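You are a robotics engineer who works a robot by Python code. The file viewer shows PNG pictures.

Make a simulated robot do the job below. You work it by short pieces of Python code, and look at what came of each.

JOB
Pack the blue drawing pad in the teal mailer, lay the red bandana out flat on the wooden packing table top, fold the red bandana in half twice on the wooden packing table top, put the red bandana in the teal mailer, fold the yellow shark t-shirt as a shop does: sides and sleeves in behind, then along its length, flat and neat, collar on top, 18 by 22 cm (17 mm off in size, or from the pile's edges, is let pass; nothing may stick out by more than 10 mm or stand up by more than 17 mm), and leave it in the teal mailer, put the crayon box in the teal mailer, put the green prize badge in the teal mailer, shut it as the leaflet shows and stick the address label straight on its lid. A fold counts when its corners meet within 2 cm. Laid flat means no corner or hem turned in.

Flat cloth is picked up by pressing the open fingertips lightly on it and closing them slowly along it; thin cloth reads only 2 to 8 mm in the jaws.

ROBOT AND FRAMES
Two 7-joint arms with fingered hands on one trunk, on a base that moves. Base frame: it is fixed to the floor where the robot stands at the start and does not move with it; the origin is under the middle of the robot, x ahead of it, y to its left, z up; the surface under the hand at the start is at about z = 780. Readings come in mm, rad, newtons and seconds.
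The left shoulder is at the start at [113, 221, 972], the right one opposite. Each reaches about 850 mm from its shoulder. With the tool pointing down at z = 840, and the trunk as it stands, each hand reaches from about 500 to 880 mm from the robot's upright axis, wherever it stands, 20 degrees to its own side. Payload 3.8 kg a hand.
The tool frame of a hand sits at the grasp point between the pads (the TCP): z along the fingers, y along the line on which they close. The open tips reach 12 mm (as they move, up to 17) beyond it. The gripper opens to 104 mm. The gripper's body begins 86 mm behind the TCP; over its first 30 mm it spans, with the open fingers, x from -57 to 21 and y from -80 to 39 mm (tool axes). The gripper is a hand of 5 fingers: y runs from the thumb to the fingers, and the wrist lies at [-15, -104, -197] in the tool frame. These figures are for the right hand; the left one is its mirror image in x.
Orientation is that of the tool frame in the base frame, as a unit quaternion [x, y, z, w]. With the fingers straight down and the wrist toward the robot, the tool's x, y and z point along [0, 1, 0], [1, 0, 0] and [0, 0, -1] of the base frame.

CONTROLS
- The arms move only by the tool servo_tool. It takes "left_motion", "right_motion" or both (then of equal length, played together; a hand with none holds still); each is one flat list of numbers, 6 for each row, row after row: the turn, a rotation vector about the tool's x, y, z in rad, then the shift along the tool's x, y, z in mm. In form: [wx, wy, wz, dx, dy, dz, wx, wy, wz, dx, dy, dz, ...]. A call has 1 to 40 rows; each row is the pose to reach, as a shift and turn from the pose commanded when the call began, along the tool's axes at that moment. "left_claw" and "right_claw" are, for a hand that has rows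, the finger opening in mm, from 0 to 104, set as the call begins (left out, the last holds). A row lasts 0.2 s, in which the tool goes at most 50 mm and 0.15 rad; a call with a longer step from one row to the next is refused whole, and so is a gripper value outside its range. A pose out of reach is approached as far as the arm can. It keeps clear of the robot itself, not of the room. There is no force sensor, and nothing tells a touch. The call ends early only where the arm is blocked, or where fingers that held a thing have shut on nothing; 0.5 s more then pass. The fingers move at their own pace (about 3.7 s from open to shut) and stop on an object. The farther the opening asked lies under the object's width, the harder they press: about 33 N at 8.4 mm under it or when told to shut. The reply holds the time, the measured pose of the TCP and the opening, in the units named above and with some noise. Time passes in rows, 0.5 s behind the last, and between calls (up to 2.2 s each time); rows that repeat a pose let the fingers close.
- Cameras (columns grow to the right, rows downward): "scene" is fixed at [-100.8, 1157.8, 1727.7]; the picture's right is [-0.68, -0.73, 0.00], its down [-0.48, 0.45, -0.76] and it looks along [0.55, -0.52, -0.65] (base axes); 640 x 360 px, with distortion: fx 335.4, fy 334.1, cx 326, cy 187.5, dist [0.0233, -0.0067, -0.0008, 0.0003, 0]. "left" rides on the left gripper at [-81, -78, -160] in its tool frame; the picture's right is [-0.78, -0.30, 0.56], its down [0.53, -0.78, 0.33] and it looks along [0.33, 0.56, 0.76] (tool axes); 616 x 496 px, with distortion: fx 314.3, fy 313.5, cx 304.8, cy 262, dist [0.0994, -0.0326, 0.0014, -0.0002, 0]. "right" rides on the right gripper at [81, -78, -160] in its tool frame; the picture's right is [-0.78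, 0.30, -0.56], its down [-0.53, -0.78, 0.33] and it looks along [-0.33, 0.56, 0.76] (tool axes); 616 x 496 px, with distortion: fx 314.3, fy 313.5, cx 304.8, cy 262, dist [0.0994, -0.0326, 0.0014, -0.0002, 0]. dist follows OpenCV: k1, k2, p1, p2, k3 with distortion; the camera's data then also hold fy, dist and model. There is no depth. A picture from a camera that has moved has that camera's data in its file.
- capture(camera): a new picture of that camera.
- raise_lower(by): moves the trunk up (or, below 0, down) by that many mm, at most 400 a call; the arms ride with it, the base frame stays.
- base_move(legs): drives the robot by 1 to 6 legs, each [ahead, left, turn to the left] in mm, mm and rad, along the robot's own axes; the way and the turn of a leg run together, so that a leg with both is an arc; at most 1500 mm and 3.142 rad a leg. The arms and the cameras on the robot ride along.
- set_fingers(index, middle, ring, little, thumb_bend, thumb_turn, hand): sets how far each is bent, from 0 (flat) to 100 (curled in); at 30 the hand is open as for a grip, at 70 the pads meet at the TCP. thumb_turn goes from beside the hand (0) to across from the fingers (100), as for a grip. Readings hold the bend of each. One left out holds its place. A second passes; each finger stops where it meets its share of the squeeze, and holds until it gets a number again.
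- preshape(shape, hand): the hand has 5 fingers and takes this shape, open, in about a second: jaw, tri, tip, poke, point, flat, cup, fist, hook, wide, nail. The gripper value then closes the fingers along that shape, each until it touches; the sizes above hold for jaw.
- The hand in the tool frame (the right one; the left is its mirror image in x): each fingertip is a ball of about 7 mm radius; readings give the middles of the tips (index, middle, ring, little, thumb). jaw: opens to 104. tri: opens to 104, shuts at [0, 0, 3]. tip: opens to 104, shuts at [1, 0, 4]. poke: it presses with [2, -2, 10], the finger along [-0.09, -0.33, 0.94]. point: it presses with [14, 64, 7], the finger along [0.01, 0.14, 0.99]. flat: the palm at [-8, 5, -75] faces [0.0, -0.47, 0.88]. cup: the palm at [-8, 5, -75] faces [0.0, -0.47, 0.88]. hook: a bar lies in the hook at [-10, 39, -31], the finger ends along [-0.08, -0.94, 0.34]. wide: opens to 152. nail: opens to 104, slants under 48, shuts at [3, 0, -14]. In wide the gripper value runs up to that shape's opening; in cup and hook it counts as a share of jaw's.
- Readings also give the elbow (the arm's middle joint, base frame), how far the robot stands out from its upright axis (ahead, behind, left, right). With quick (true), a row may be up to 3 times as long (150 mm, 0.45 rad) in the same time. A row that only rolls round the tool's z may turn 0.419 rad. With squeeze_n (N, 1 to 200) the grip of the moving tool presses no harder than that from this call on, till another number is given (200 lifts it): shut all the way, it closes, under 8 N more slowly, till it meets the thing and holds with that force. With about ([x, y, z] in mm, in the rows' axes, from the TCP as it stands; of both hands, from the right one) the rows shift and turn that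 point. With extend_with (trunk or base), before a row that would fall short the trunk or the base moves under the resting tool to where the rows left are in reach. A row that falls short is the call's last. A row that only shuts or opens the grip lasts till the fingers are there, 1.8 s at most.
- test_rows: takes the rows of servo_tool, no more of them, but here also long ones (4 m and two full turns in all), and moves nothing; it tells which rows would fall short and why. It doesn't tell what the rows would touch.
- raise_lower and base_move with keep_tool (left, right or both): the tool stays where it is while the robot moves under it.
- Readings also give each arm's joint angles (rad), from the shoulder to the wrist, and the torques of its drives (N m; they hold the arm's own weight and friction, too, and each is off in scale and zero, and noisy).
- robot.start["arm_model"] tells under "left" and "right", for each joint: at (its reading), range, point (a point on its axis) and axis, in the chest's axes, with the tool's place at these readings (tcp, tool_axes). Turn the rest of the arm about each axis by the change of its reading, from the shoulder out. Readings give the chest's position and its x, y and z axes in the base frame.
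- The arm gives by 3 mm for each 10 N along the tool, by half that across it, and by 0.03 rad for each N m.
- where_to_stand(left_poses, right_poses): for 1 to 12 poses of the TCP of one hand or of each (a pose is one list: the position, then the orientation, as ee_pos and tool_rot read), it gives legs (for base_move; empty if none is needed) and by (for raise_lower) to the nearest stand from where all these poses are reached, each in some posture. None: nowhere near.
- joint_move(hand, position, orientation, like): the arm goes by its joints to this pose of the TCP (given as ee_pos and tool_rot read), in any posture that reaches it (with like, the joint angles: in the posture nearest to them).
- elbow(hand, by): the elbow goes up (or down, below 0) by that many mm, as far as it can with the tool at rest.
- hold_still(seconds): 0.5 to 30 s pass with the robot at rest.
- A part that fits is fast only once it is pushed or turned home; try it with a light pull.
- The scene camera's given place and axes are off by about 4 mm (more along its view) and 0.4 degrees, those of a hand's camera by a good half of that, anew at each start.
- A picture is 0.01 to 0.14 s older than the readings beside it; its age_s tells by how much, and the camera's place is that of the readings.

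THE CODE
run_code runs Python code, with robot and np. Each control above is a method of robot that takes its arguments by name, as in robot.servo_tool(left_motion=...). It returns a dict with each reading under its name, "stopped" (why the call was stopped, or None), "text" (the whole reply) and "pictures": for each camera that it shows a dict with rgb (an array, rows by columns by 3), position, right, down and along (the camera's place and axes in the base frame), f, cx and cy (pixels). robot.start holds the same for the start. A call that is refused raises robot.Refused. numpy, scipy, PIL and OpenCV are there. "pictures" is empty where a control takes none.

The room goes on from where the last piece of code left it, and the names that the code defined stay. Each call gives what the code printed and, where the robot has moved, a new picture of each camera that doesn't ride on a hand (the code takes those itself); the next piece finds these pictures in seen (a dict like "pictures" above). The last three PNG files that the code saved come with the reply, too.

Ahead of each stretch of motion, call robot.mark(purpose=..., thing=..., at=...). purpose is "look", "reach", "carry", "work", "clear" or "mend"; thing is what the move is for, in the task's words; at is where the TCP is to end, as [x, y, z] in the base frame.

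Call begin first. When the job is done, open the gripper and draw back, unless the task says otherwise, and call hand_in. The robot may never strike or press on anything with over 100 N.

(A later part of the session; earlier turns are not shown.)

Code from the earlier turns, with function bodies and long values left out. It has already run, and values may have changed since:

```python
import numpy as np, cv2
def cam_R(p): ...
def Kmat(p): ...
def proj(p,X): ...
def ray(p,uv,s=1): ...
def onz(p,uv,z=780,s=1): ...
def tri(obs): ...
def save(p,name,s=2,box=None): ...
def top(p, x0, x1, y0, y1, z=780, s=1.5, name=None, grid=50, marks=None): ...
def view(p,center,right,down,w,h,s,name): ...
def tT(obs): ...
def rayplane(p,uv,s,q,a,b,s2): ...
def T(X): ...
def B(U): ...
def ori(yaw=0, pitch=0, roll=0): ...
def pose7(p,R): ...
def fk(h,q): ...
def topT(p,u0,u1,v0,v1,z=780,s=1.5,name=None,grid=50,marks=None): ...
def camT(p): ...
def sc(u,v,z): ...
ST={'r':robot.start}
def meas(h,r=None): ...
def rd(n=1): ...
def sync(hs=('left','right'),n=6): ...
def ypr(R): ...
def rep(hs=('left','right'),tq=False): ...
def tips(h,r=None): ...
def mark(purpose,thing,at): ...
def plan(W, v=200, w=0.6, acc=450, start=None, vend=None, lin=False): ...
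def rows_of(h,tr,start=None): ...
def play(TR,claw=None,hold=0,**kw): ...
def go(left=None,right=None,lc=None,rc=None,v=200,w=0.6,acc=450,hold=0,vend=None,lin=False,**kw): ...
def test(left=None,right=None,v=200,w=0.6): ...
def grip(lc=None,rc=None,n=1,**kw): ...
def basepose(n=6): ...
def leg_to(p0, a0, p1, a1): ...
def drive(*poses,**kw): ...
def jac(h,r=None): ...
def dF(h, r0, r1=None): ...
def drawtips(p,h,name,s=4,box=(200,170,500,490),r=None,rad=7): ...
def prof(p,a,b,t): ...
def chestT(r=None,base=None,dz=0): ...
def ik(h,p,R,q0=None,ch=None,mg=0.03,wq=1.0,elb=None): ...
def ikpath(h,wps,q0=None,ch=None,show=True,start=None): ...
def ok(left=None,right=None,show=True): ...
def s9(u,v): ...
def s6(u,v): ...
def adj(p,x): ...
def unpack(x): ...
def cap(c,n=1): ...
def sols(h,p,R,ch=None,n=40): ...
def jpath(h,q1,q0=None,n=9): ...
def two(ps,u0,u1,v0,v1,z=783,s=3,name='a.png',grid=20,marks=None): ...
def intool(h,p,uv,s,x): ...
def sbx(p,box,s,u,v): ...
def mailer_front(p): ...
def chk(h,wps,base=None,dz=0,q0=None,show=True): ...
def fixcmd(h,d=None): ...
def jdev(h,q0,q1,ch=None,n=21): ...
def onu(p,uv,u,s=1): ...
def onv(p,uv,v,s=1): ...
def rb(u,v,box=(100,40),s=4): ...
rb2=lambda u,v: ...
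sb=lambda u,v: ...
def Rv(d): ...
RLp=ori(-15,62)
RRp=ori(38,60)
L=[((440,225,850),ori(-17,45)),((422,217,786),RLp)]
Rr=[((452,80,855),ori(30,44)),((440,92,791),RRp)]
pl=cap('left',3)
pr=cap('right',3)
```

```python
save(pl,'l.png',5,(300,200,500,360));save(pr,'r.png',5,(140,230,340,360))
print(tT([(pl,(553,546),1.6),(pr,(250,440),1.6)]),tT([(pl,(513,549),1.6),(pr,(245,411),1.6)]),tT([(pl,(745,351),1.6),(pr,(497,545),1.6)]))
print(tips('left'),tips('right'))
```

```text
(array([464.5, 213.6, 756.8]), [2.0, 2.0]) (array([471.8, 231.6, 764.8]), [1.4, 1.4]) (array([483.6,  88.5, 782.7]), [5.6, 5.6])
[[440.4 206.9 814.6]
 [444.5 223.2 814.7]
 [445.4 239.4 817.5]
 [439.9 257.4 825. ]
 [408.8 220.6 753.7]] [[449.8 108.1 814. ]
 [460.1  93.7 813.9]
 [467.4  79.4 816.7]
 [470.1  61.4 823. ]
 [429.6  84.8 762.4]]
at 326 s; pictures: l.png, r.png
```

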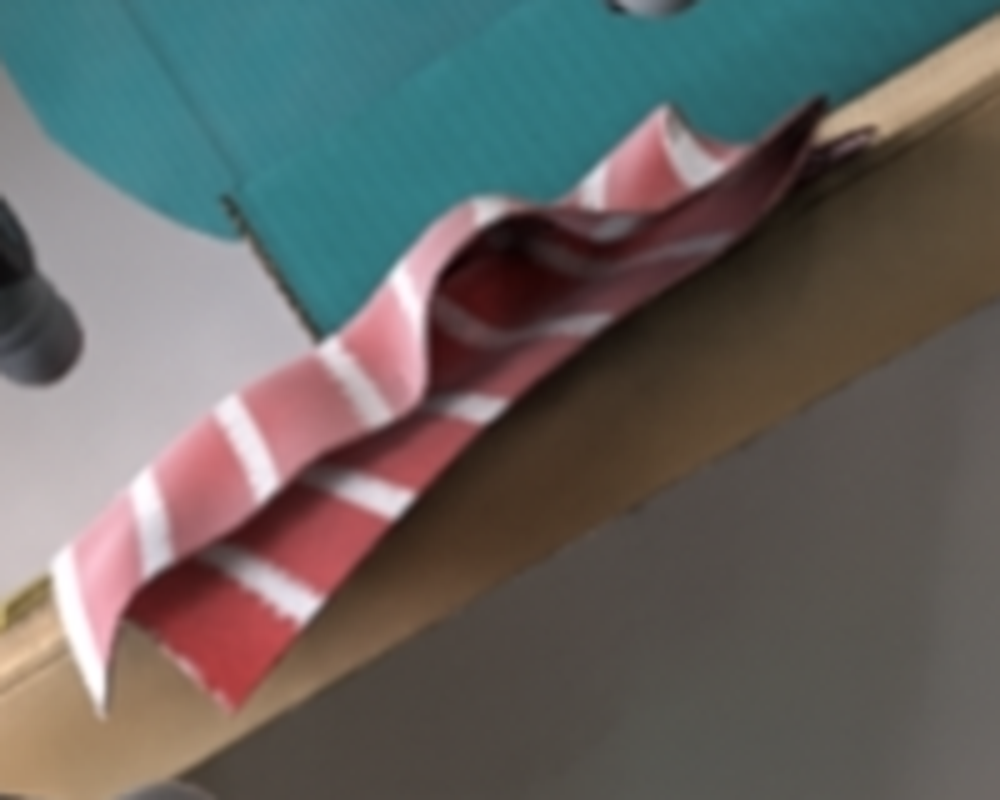

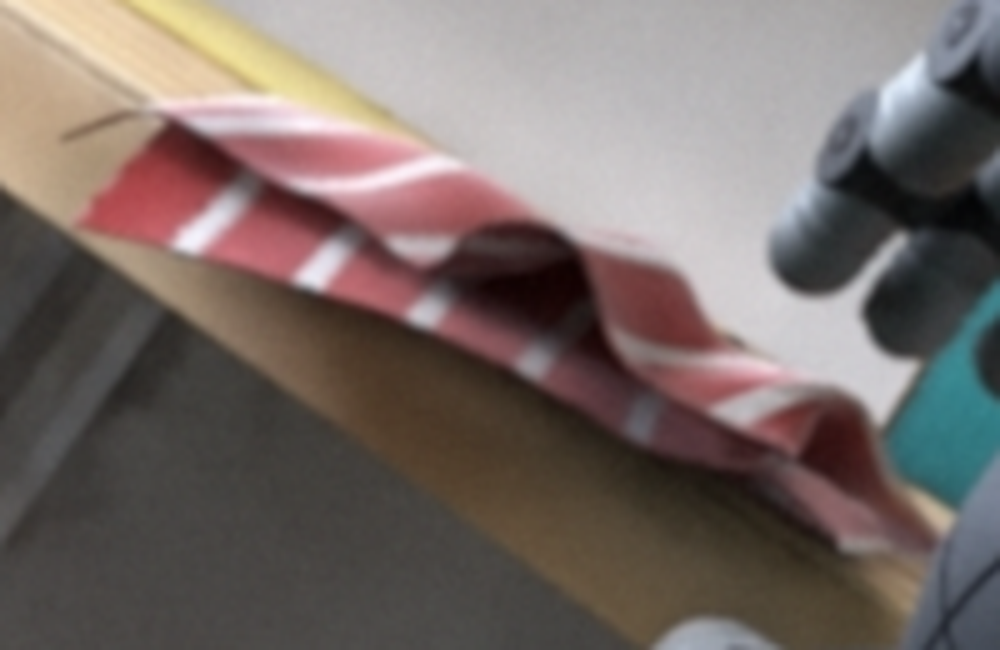

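```python
def moved(p,h,p0,R0):
    # the same camera at another told pose
    pn,Rn=meas(h);q=camT(p);o=dict(q);M=R0@Rn.T
    o['position']=np.array(p0)+M@(q['position']-pn)
    for k in ['right','down','along']: o[k]=M@q[k]
    return o
plo=moved(pl,'left',(489.6,243.9,903.6),ori(-20.3,21.8,0.1));pro=moved(pr,'right',(490.1,49.1,907),ori(19.7,22.5,0.2))
print('inner',tri([(plo,(791,674),1.6),(camT(pl),(553,546),1.6)]))
print('outer',tri([(plo,(741,683),1.6),(camT(pl),(513,549),1.6)]))
print('fold',tri([(plo,(944,455),1.6),(camT(pl),(745,351),1.6)]), tri([(pro,(203,614),1.6),(camT(pr),(494,545),1.6)]))
print('lower fold corner',tri([(plo,(912,445),1.6),(camT(pl),(760,362),1.6)]))
```

```text
inner (array([449.4, 212. , 760.9]), [0.0, 0.0])
outer (array([456.7, 229.6, 767.7]), [0.7, 0.7])
fold (array([457.6, 101.5, 788. ]), [2.1, 2.1]) (array([466.5,  92.2, 778. ]), [6.2, 6.2])
lower fold corner (array([473.1,  96. , 779.7]), [4.6, 4.6])
at 326 s; pictures: none, as the robot has not moved
```

```python
mark('mend','red bandana',(468,208,792))
L1=[((445,204,779),RLp),((472,199,779),RLp)];R1=[((457,105,789),RRp),((473,118,789),RRp)]
assert ok(L1,R1)
go(L1,R1,v=90)
go([((468,208,793),RLp)],[((469,114,812),RRp)],lc=24,rc=24,v=22,hold=1);rep()
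pl=cap('left',3);pr=cap('right',3)
save(pl,'l.png',3.5,(230,150,510,400));save(pr,'r.png',3.5,(120,170,400,420))
print(tips('left'),tips('right'))
```

```text
t=329.2 stop=None base [-167.7  149.7] 0.1 chest z 984.8
  left [468.9 208.4 793.3] err [0.9 0.4 0.3] ypr [-14.5  62.    0.2] dR 0.5 gap 22.8 elbow [114.7 573.2 839. ]
  right [468.4 114.3 811.3] err [-0.6  0.3 -0.7] ypr [37.8 59.9  0. ] dR 0.2 gap 24.4 elbow [  97.2 -291.4  846.8]
[[479.7 198.6 807.9]
 [483.7 216.  808.1]
 [483.4 232.5 809.8]
 [479.2 250.5 818.6]
 [462.5 210.6 774.5]] [[475.  126.6 826.4]
 [485.2 113.6 825.3]
 [492.4  99.2 828. ]
 [494.8  81.7 836.7]
 [463.  109.8 792.5]]
at 329 s; pictures: scene, l.png, r.png
```

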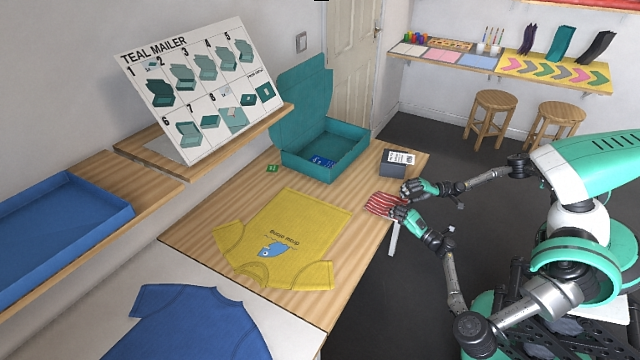

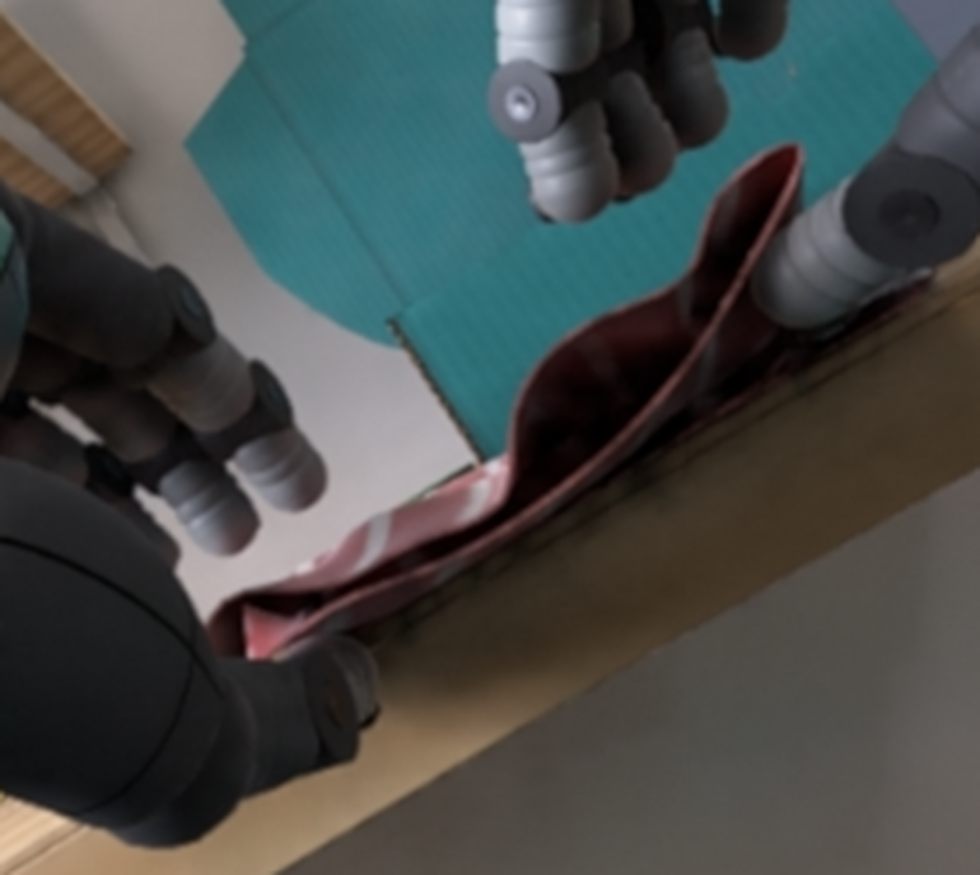

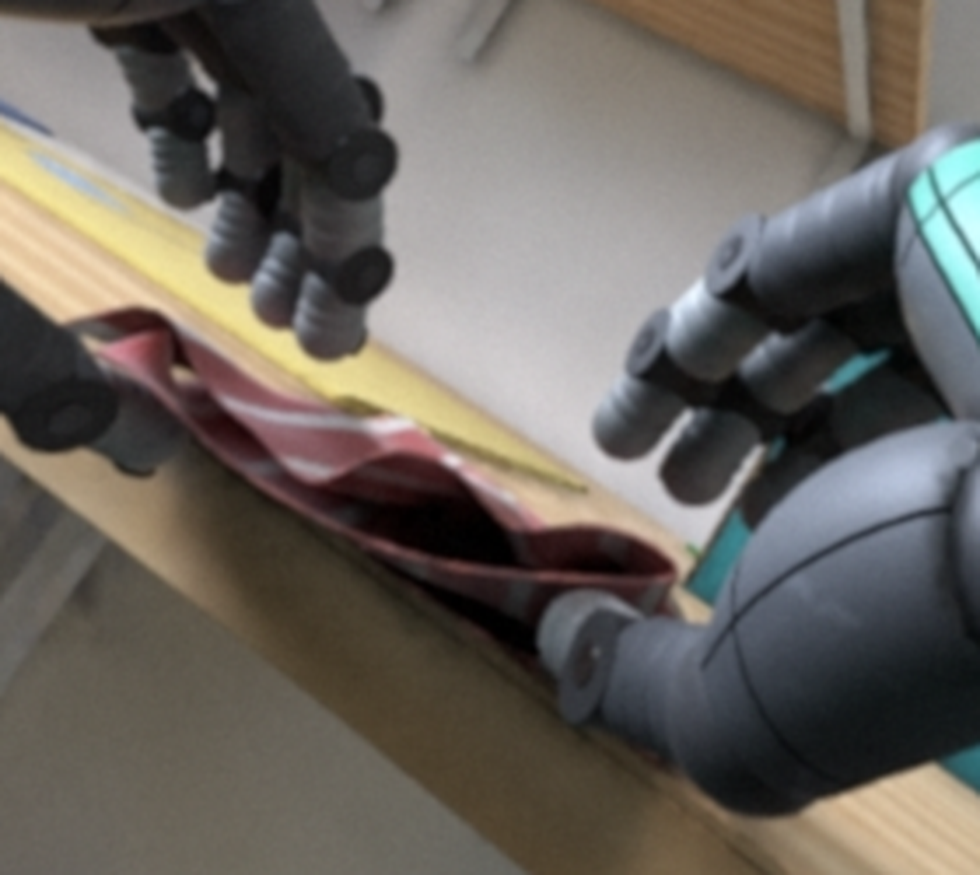

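```python
mark('mend','red bandana',(465,210,793))
go([((465,210,793),RLp)],None,lc=0,v=10,squeeze_n=25,hold=2)
go(None,[((478,127,810),RRp)],v=40)
go(None,[((476,126,805),RRp)],rc=0,v=8,squeeze_n=2,hold=5);rep()
pl=cap('left',3);pr=cap('right',3)
save(pl,'l.png',3.5,(230,150,510,400));save(pr,'r.png',3.5,(120,170,400,420))
print(tips('left'),tips('right'))
```

```text
t=333.5 stop=None base [-167.7  149.7] 0.1 chest z 984.8
  left [465.9 210.7 793.2] err [0.9 0.7 0.2] ypr [-14.4  62.    0.1] dR 0.6 gap 0.0 elbow [111.9 575.  838.8]
  right [476.3 126.1 804.5] err [ 0.3  0.1 -0.5] ypr [37.8 59.9  0.1] dR 0.2 gap 0.0 elbow [ 105.7 -280.5  838.9]
[[470.8 202.2 795.3]
 [475.5 221.9 794.4]
 [472.9 238.  793.6]
 [467.3 255.1 800.6]
 [466.  210.9 784.6]] [[478.2 135.4 806.8]
 [489.3 121.  806.3]
 [492.8 105.3 803. ]
 [494.4  86.  813. ]
 [476.4 125.9 795. ]]
at 334 s; pictures: scene, l.png, r.png
```

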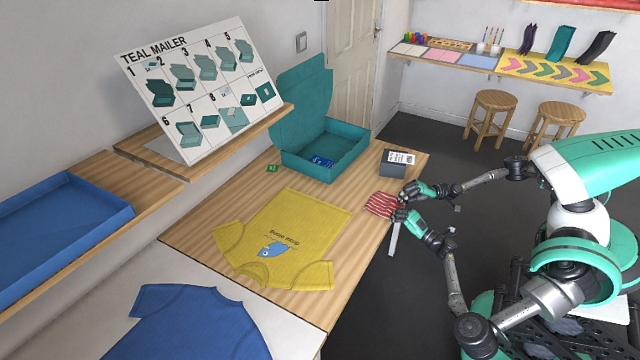

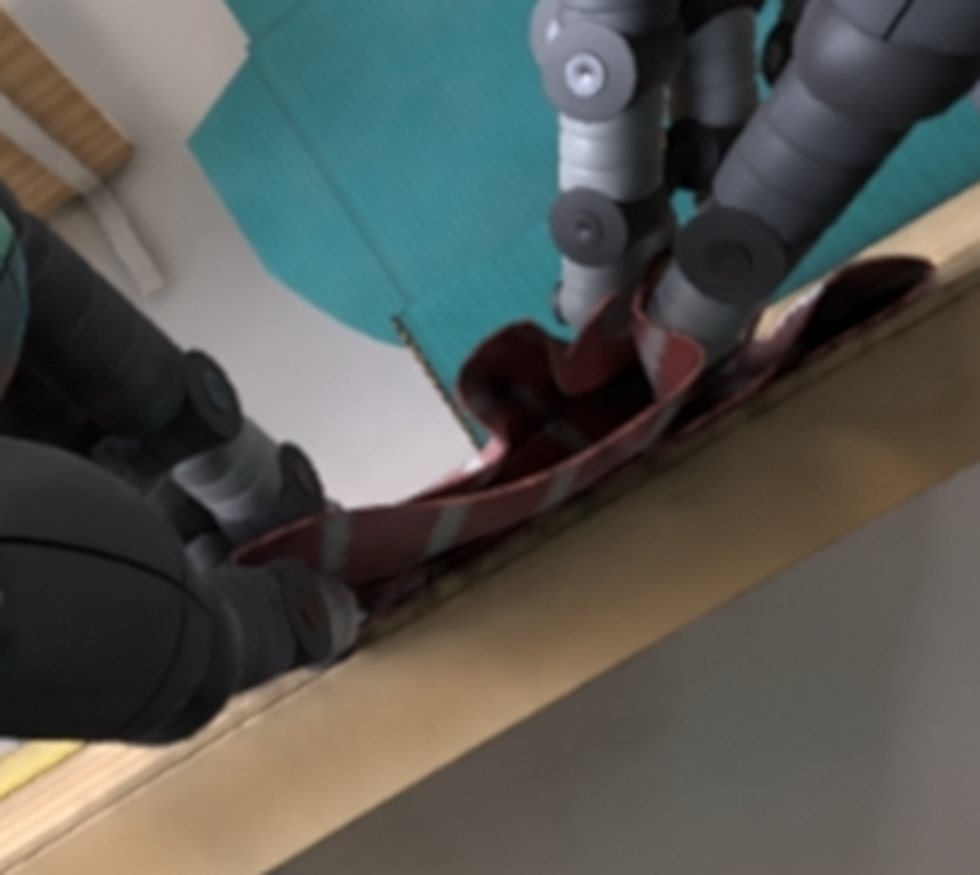

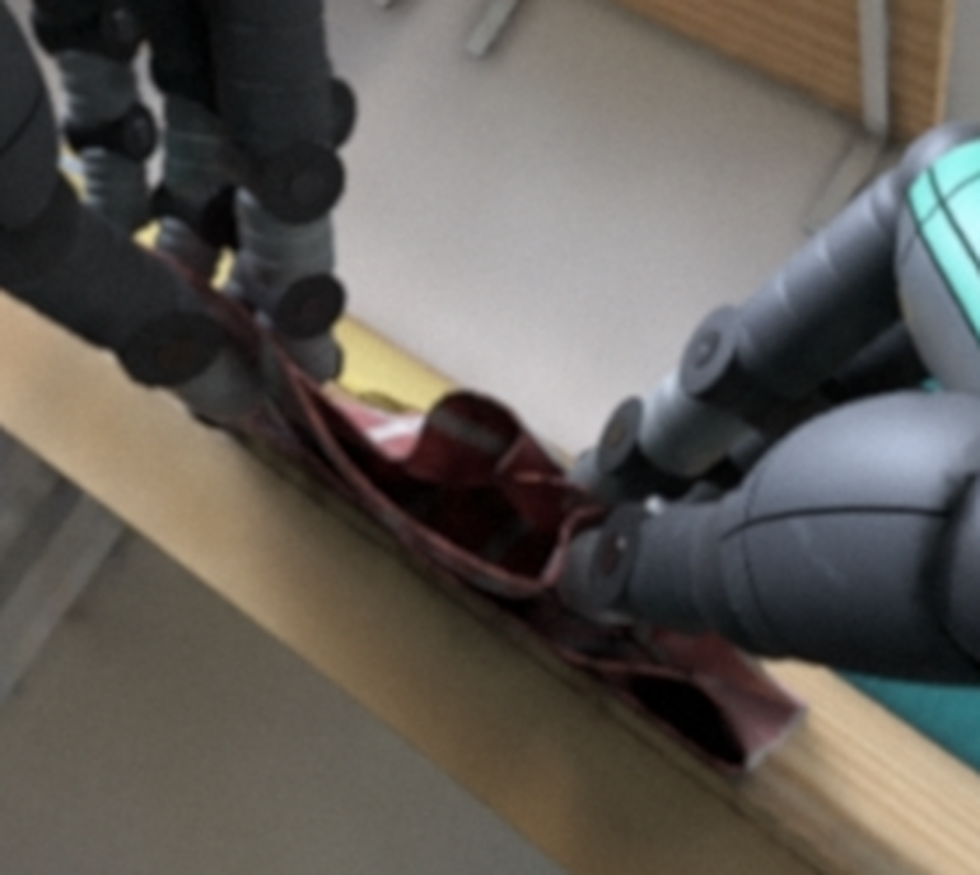

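```python
mark('mend','red bandana',(520,215,870))
RLh=ori(-20,45);RRh=ori(28,45)
L=[((488,212,830),ori(-17,55)),((520,215,870),RLh)];Rr=[((492,112,835),ori(34,54)),((520,103,870),RRh)]
assert ok(L,Rr)
go(L,Rr,v=70,w=0.4);rep()
pl=cap('left',3);pr=cap('right',3)
save(pl,'l.png',3,(230,130,560,450));save(pr,'r.png',3,(60,130,390,450))
```

```text
t=335.7 stop=None base [-167.7  149.7] 0.1 chest z 984.8
  left [520.6 214.5 870.1] err [ 0.6 -0.5  0.1] ypr [-19.8  45.    0.1] dR 0.2 gap 0.0 elbow [148.9 578.2 918. ]
  right [519.2 102.8 869.5] err [-0.8 -0.2 -0.5] ypr [28.  44.9 -0.2] dR 0.3 gap 0.0 elbow [ 151.5 -281.4  957. ]
at 336 s; pictures: scene, l.png, r.png
```

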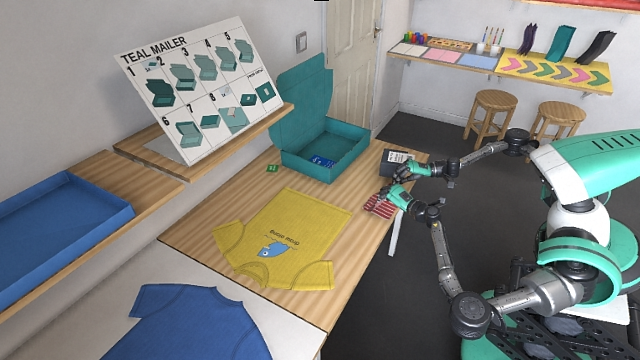

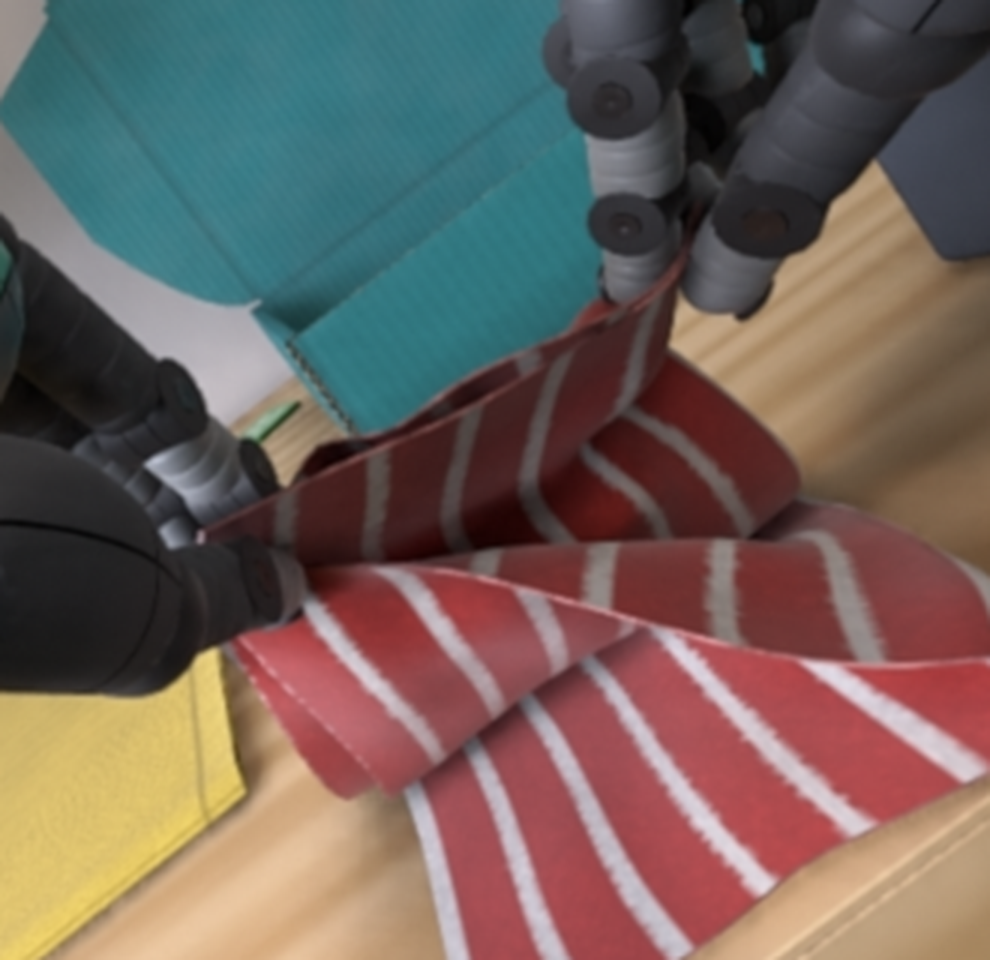

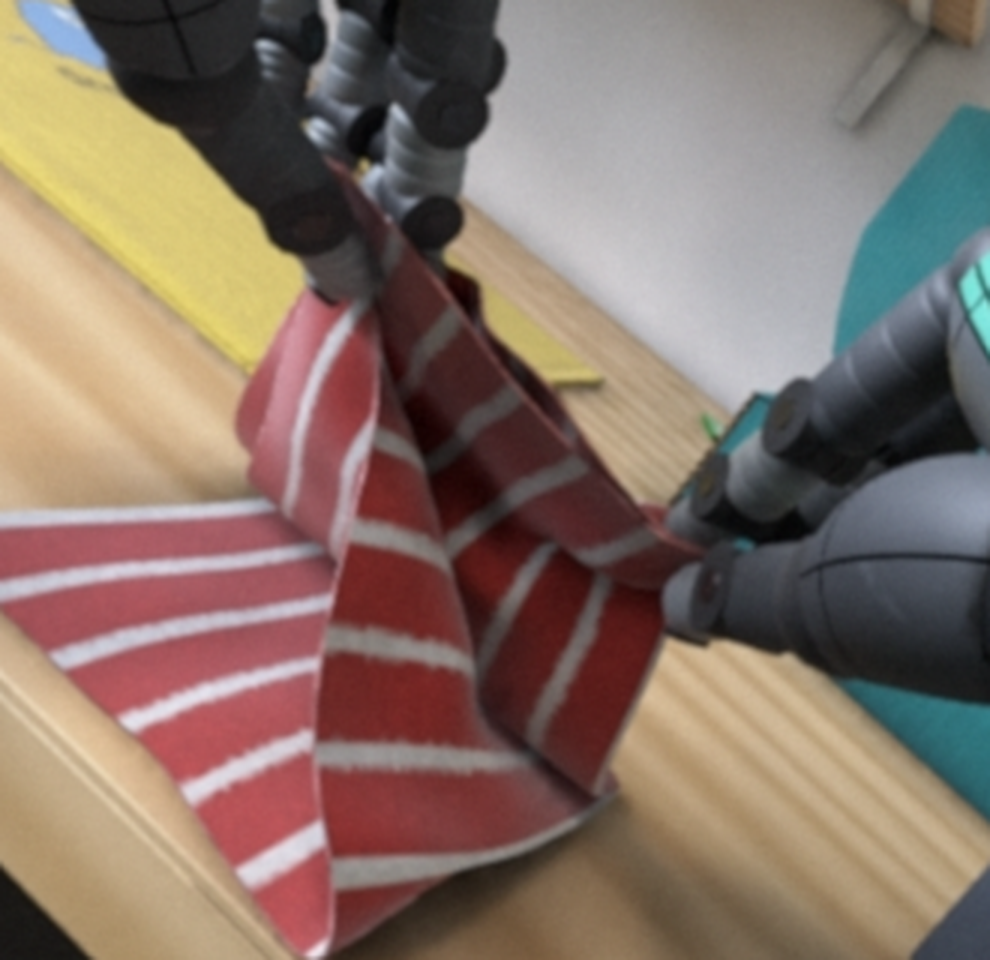

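```python
pl=cap('left',6);pr=cap('right',6);ps=cap('scene',6)
save(pl,'l.png',8,(270,260,390,380));save(pr,'r.png',8,(130,160,240,280));save(ps,'s.png',8,(345,165,435,235))
```

```text
at 336 s; pictures: l.png, r.png, s.png
```

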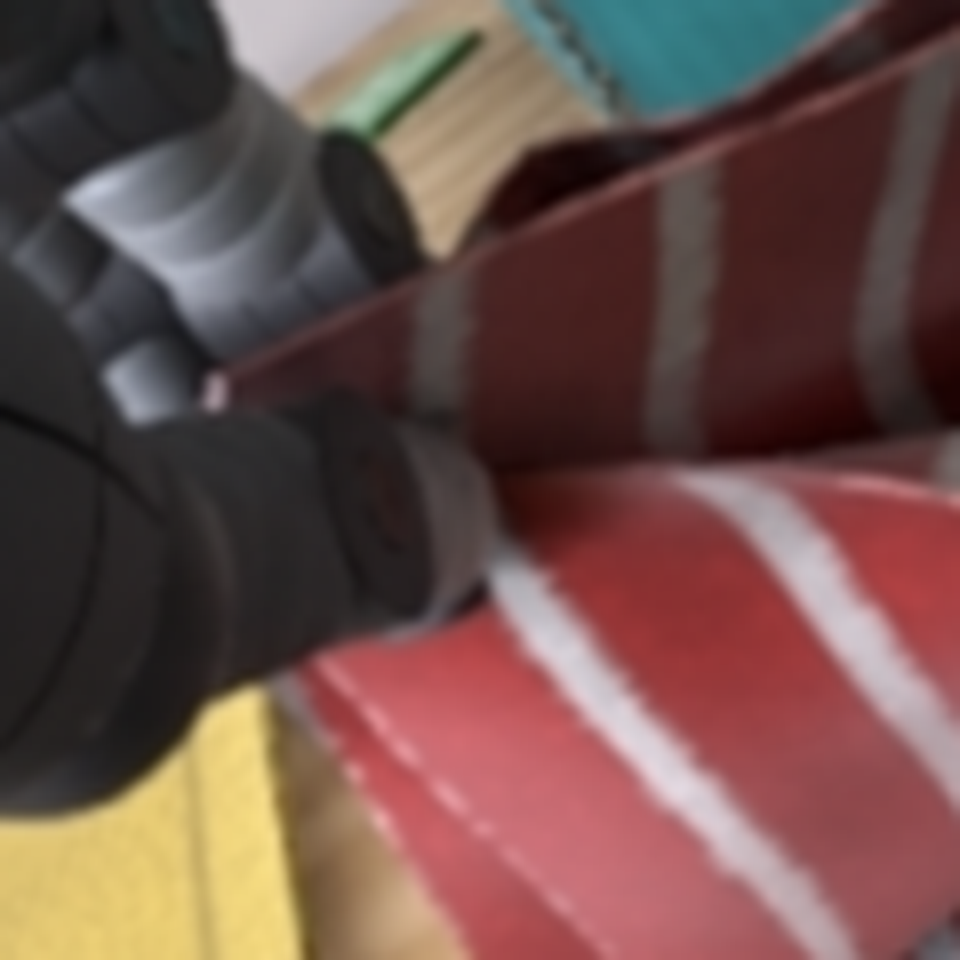

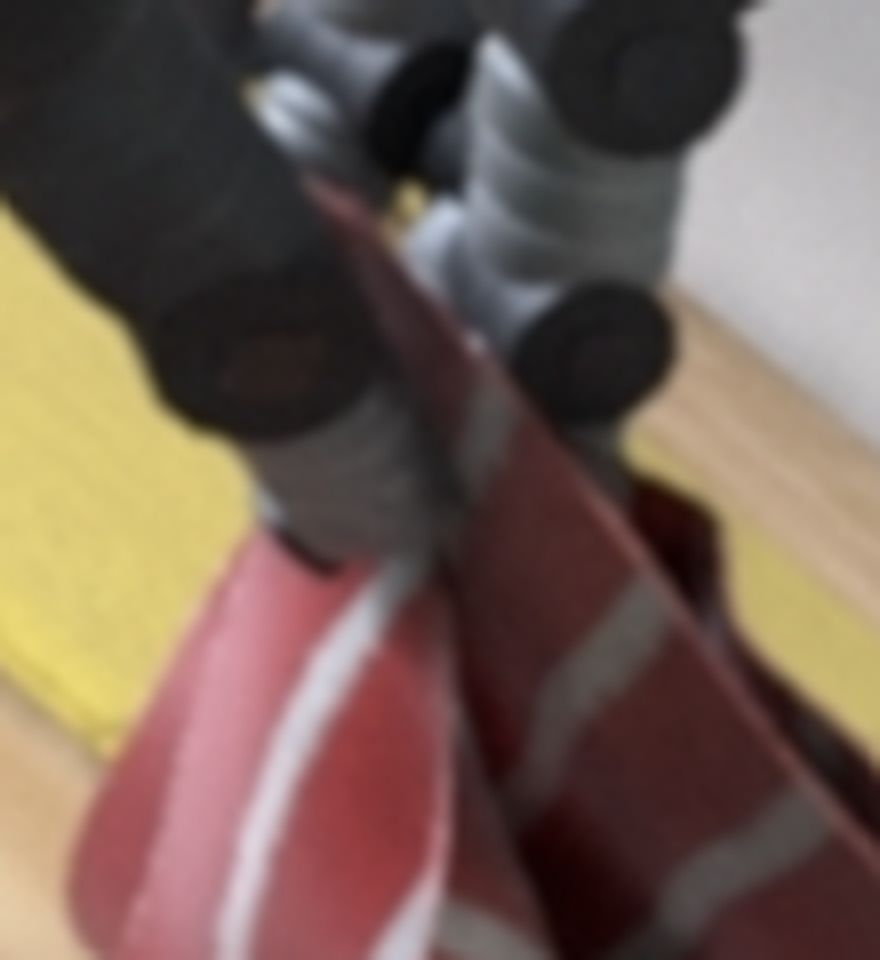

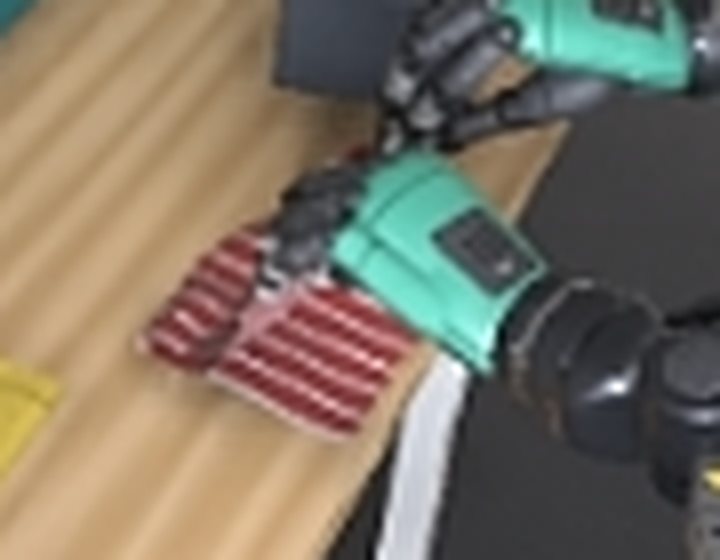

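```python
grip(lc=0,n=3,squeeze_n=1);rep()
pl=cap('left',3);pr=cap('right',3)
save(pl,'l.png',3,(230,130,560,450));save(pr,'r.png',3,(60,130,390,450))
```

```text
t=337.0 stop=None base [-167.7  149.7] 0.1 chest z 984.9
  left [520.6 215.  870.1] err [ 0.6 -0.   0.1] ypr [-19.6  45.1   0.2] dR 0.5 gap 0.0 elbow [147.9 578.3 918. ]
  right [519.6 103.1 869. ] err [-0.4  0.1 -1. ] ypr [28.  44.9 -0.2] dR 0.3 gap 0.0 elbow [ 151.9 -280.5  957.1]
at 337 s; pictures: scene, l.png, r.png
```

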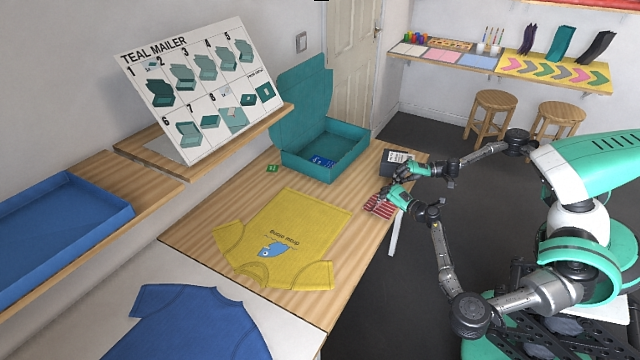

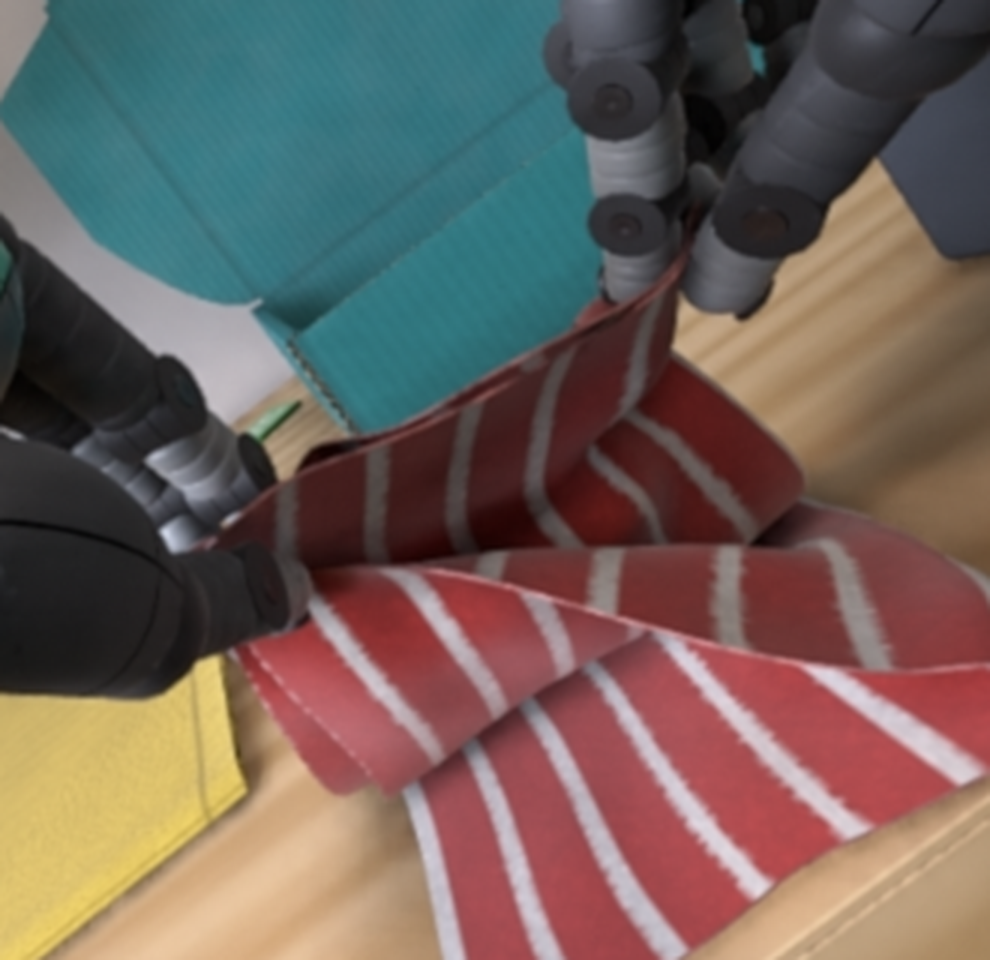

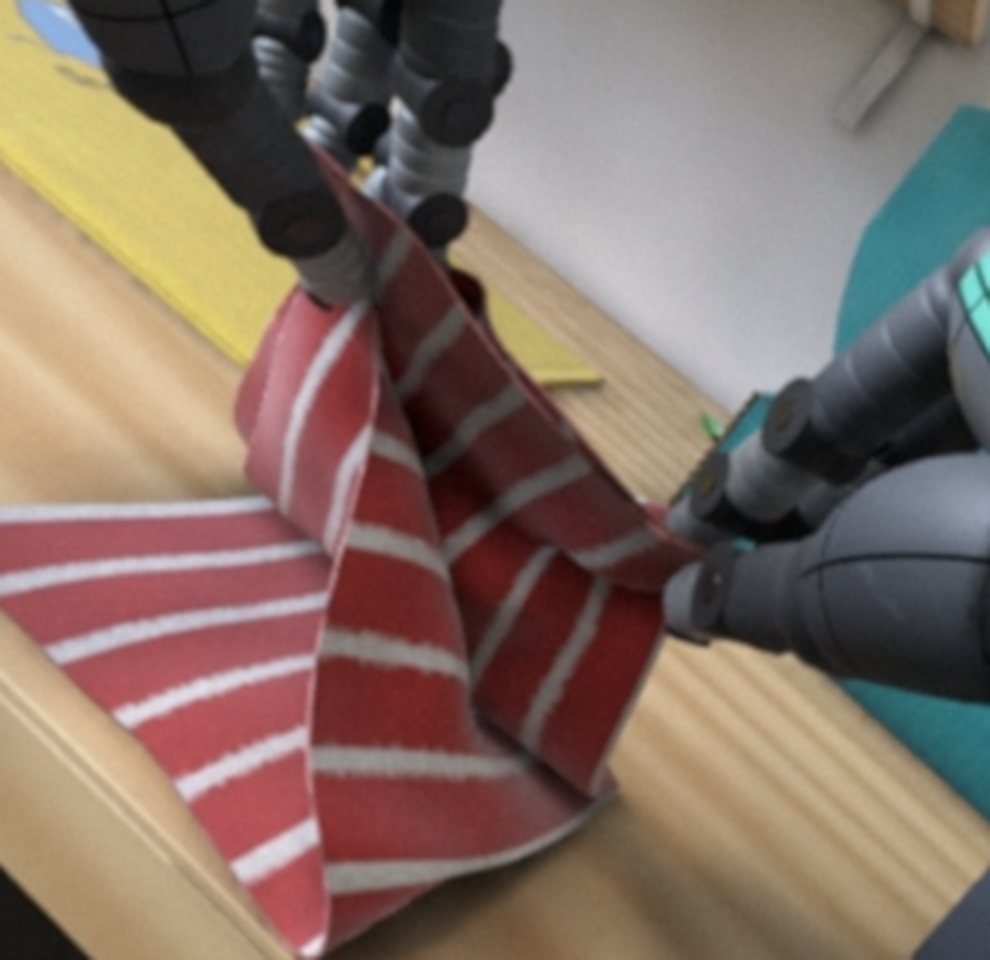

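```python
mark('mend','red bandana',(470,211,814))
L=[((490,213,835),ori(-17,56)),((474,211,810),RLp)];Rr=[((490,103,835),ori(33,54)),((475,104,808),ori(36,59))]
assert ok(L,Rr)
go(L,Rr,v=80,w=0.45,squeeze_n=8)
go([((470,211,816),RLp)],[((469,104,808),ori(36,59))],lc=15,v=10,hold=2);rep()
pl=cap('left',3);pr=cap('right',3)
save(pl,'l.png',3,(230,130,560,450));save(pr,'r.png',3,(60,130,390,450))
```

```text
t=340.1 stop=None base [-167.7  149.7] 0.1 chest z 985.2
  left [471.  211.9 816.2] err [1.  0.9 0.2] ypr [-15.   62.1  -0. ] dR 0.1 gap 15.3 elbow [114.1 577.8 846.1]
  right [468.5 104.  806.9] err [-0.5 -0.  -1.1] ypr [35.9 58.9  0.1] dR 0.1 gap 0.0 elbow [  96.1 -297.2  858. ]
at 342 s; pictures: scene, l.png, r.png
```

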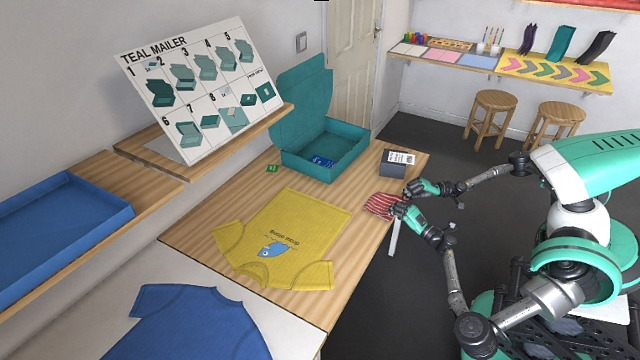

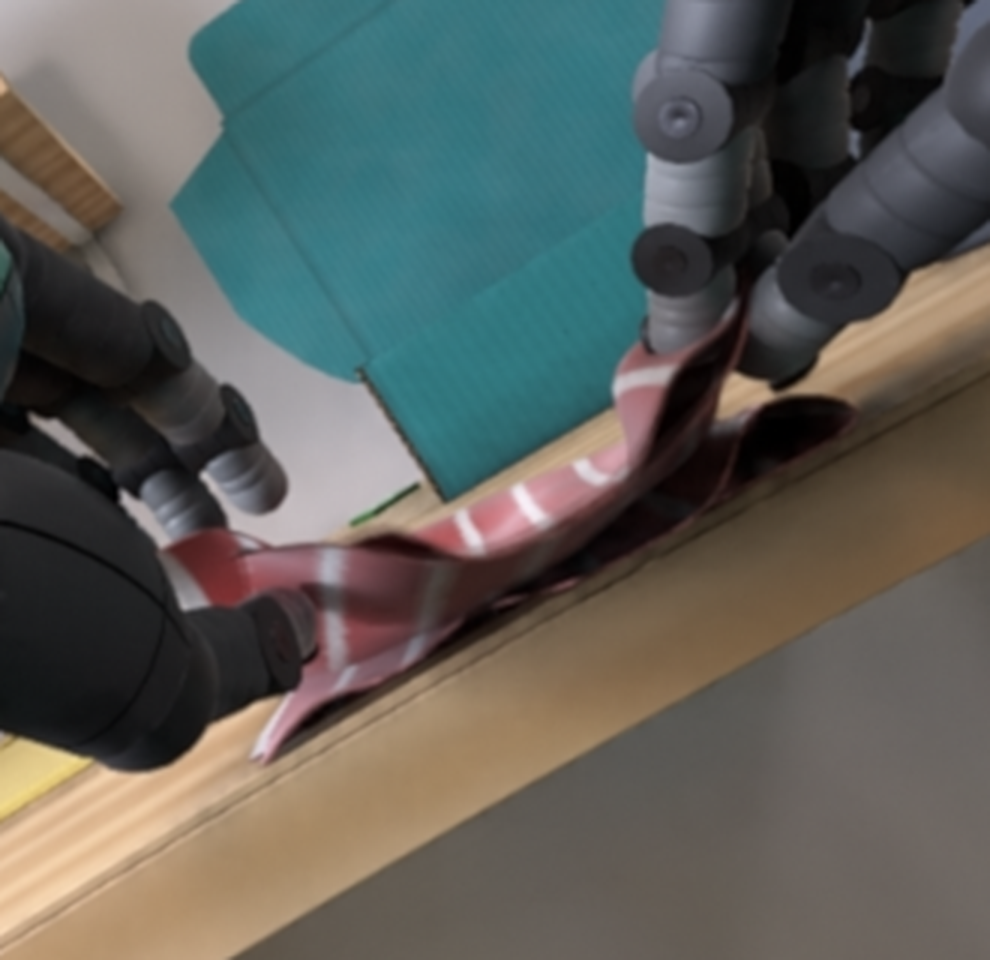

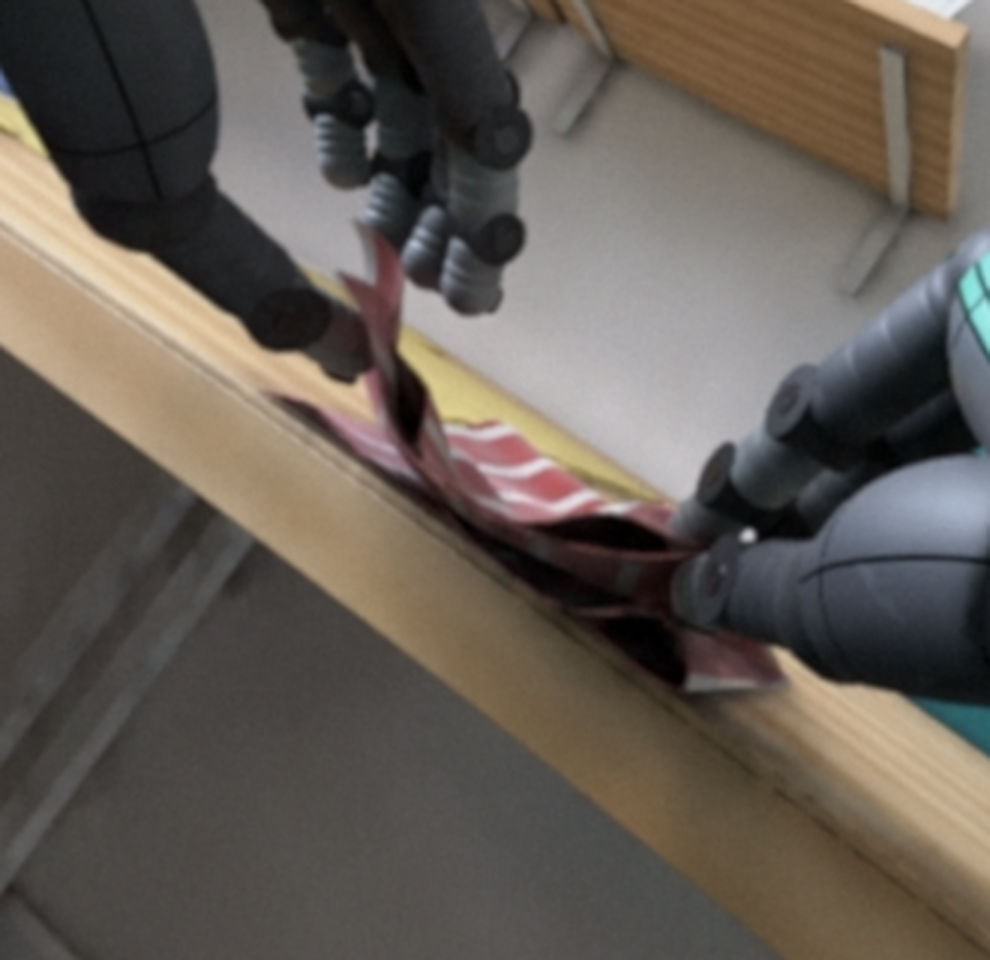

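```python
pl=cap('left',6);pr=cap('right',6)
bl=(265,280,365,390);br=(145,185,245,295)
save(pl,'l.png',9,bl);save(pr,'r.png',9,br)
print(tT([(pl,rb(238,558,(230,130),3),1),(pr,rb(340,273,(60,130),3),1)]))
print(tips('left'))
for u in (450,460,470): print(u,onu(pr,rb(360,220,(60,130),3),u,1),onu(pr,rb(340,273,(60,130),3),u,1))
```

```text
(array([463.7, 213.1, 815.7]), [2.6, 2.6])
[[479.  202.9 828. ]
 [484.3 219.4 827.4]
 [484.7 236.5 830. ]
 [480.3 254.1 836.8]
 [466.8 212.7 800.8]]
450 [450.  205.6 825.2] [450.  202.1 813.7]
460 [460.  213.7 825.5] [460.  210.1 813.3]
470 [470.  221.8 825.7] [470.  218.  812.9]
at 347 s; pictures: l.png, r.png
```

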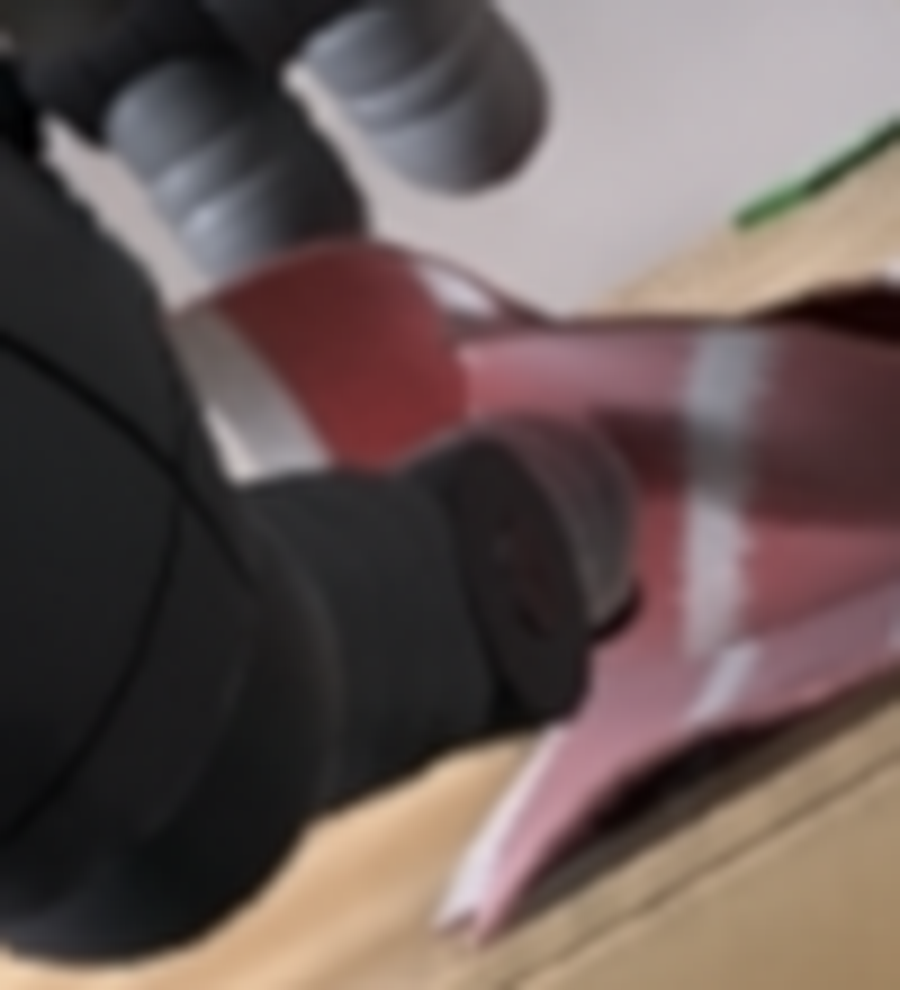

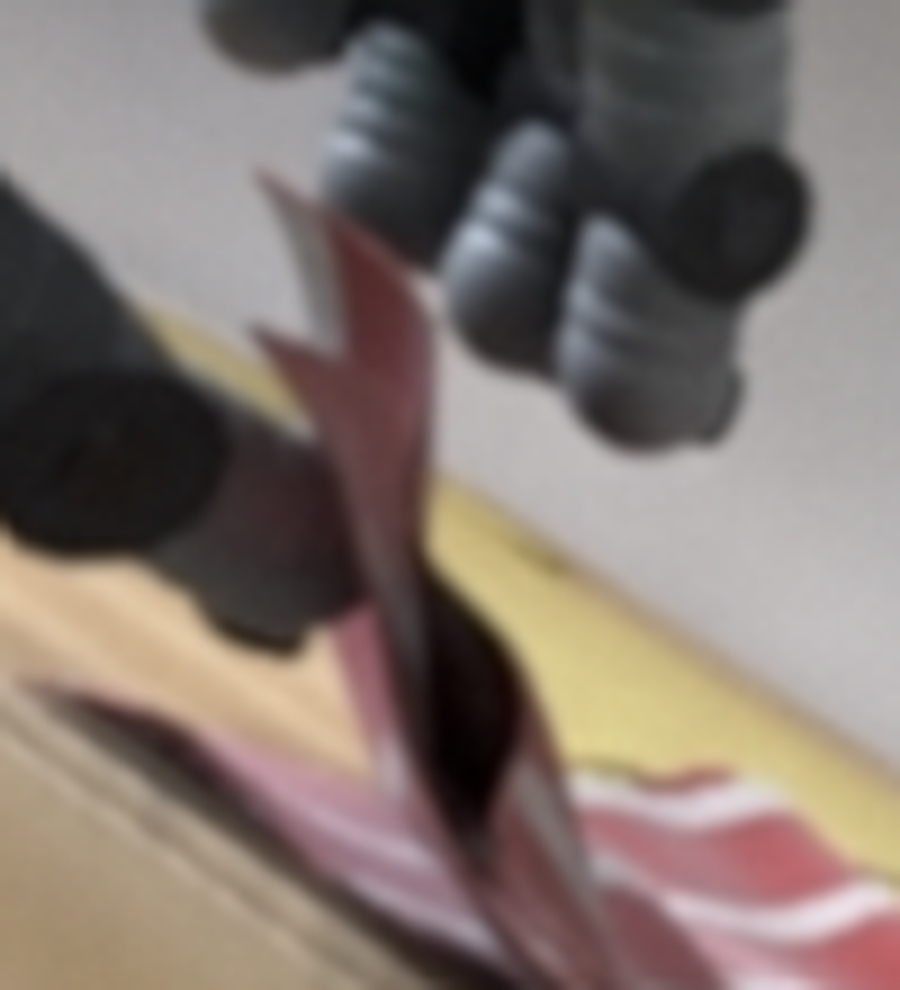

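```python
mark('mend','red bandana',(478,211,795))
go([((473,208,812),RLp)],None,lc=0,v=8,squeeze_n=10,hold=1)
RL4=ori(-18,45);RR4=ori(32,45)
L=[((492,209,816),ori(-17,50)),((503,209,803),RL4)];Rr=[((492,106,818),ori(33,50)),((503,106,807),RR4)]
assert ok(L,Rr)
go(L,Rr,v=60,w=0.4);r0=ST['r'];rep()
go([((503,209,795),RL4)],[((503,106,799),RR4)],v=25);rep();print(dF('left',r0),dF('right',r0));print(tips('left'),tips('right'))
pl=cap('left',3);pr=cap('right',3)
save(pl,'l.png',3,(230,130,560,450));save(pr,'r.png',3,(60,130,390,450))
```

```text
t=350.9 stop=None base [-167.7  149.7] 0.1 chest z 985.4
  left [503.6 210.  802.9] err [ 0.6  1.  -0.1] ypr [-17.8  45.2   0.1] dR 0.3 gap 0.0 elbow [139.1 574.  882.1]
  right [503.6 105.8 806.7] err [ 0.6 -0.2 -0.3] ypr [31.9 44.9  0.1] dR 0.1 gap 0.0 elbow [ 139.8 -284.9  918. ]
t=351.8 stop=None base [-167.7  149.7] 0.1 chest z 985.5
  left [504.2 210.  795.7] err [1.2 1.  0.7] ypr [-17.6  45.2   0.1] dR 0.5 gap 0.0 elbow [138.9 573.  877.1]
  right [502.7 105.8 798.6] err [-0.3 -0.2 -0.4] ypr [32.1 45.1  0.1] dR 0.1 gap 0.0 elbow [ 138.9 -284.9  913.1]
[-2.2  1.5  1.8] [-1.6 -1.9  0.1]
[[508.5 203.8 796.1]
 [511.  219.7 793.8]
 [512.4 237.7 794.6]
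 [510.8 253.3 806.1]
 [502.9 212.6 787.4]] [[507.5 116.4 800.2]
 [510.   97.5 796.6]
 [516.7  83.2 797.1]
 [518.8  65.4 809.5]
 [503.4 106.4 794. ]]
at 354 s; pictures: scene, l.png, r.png
```

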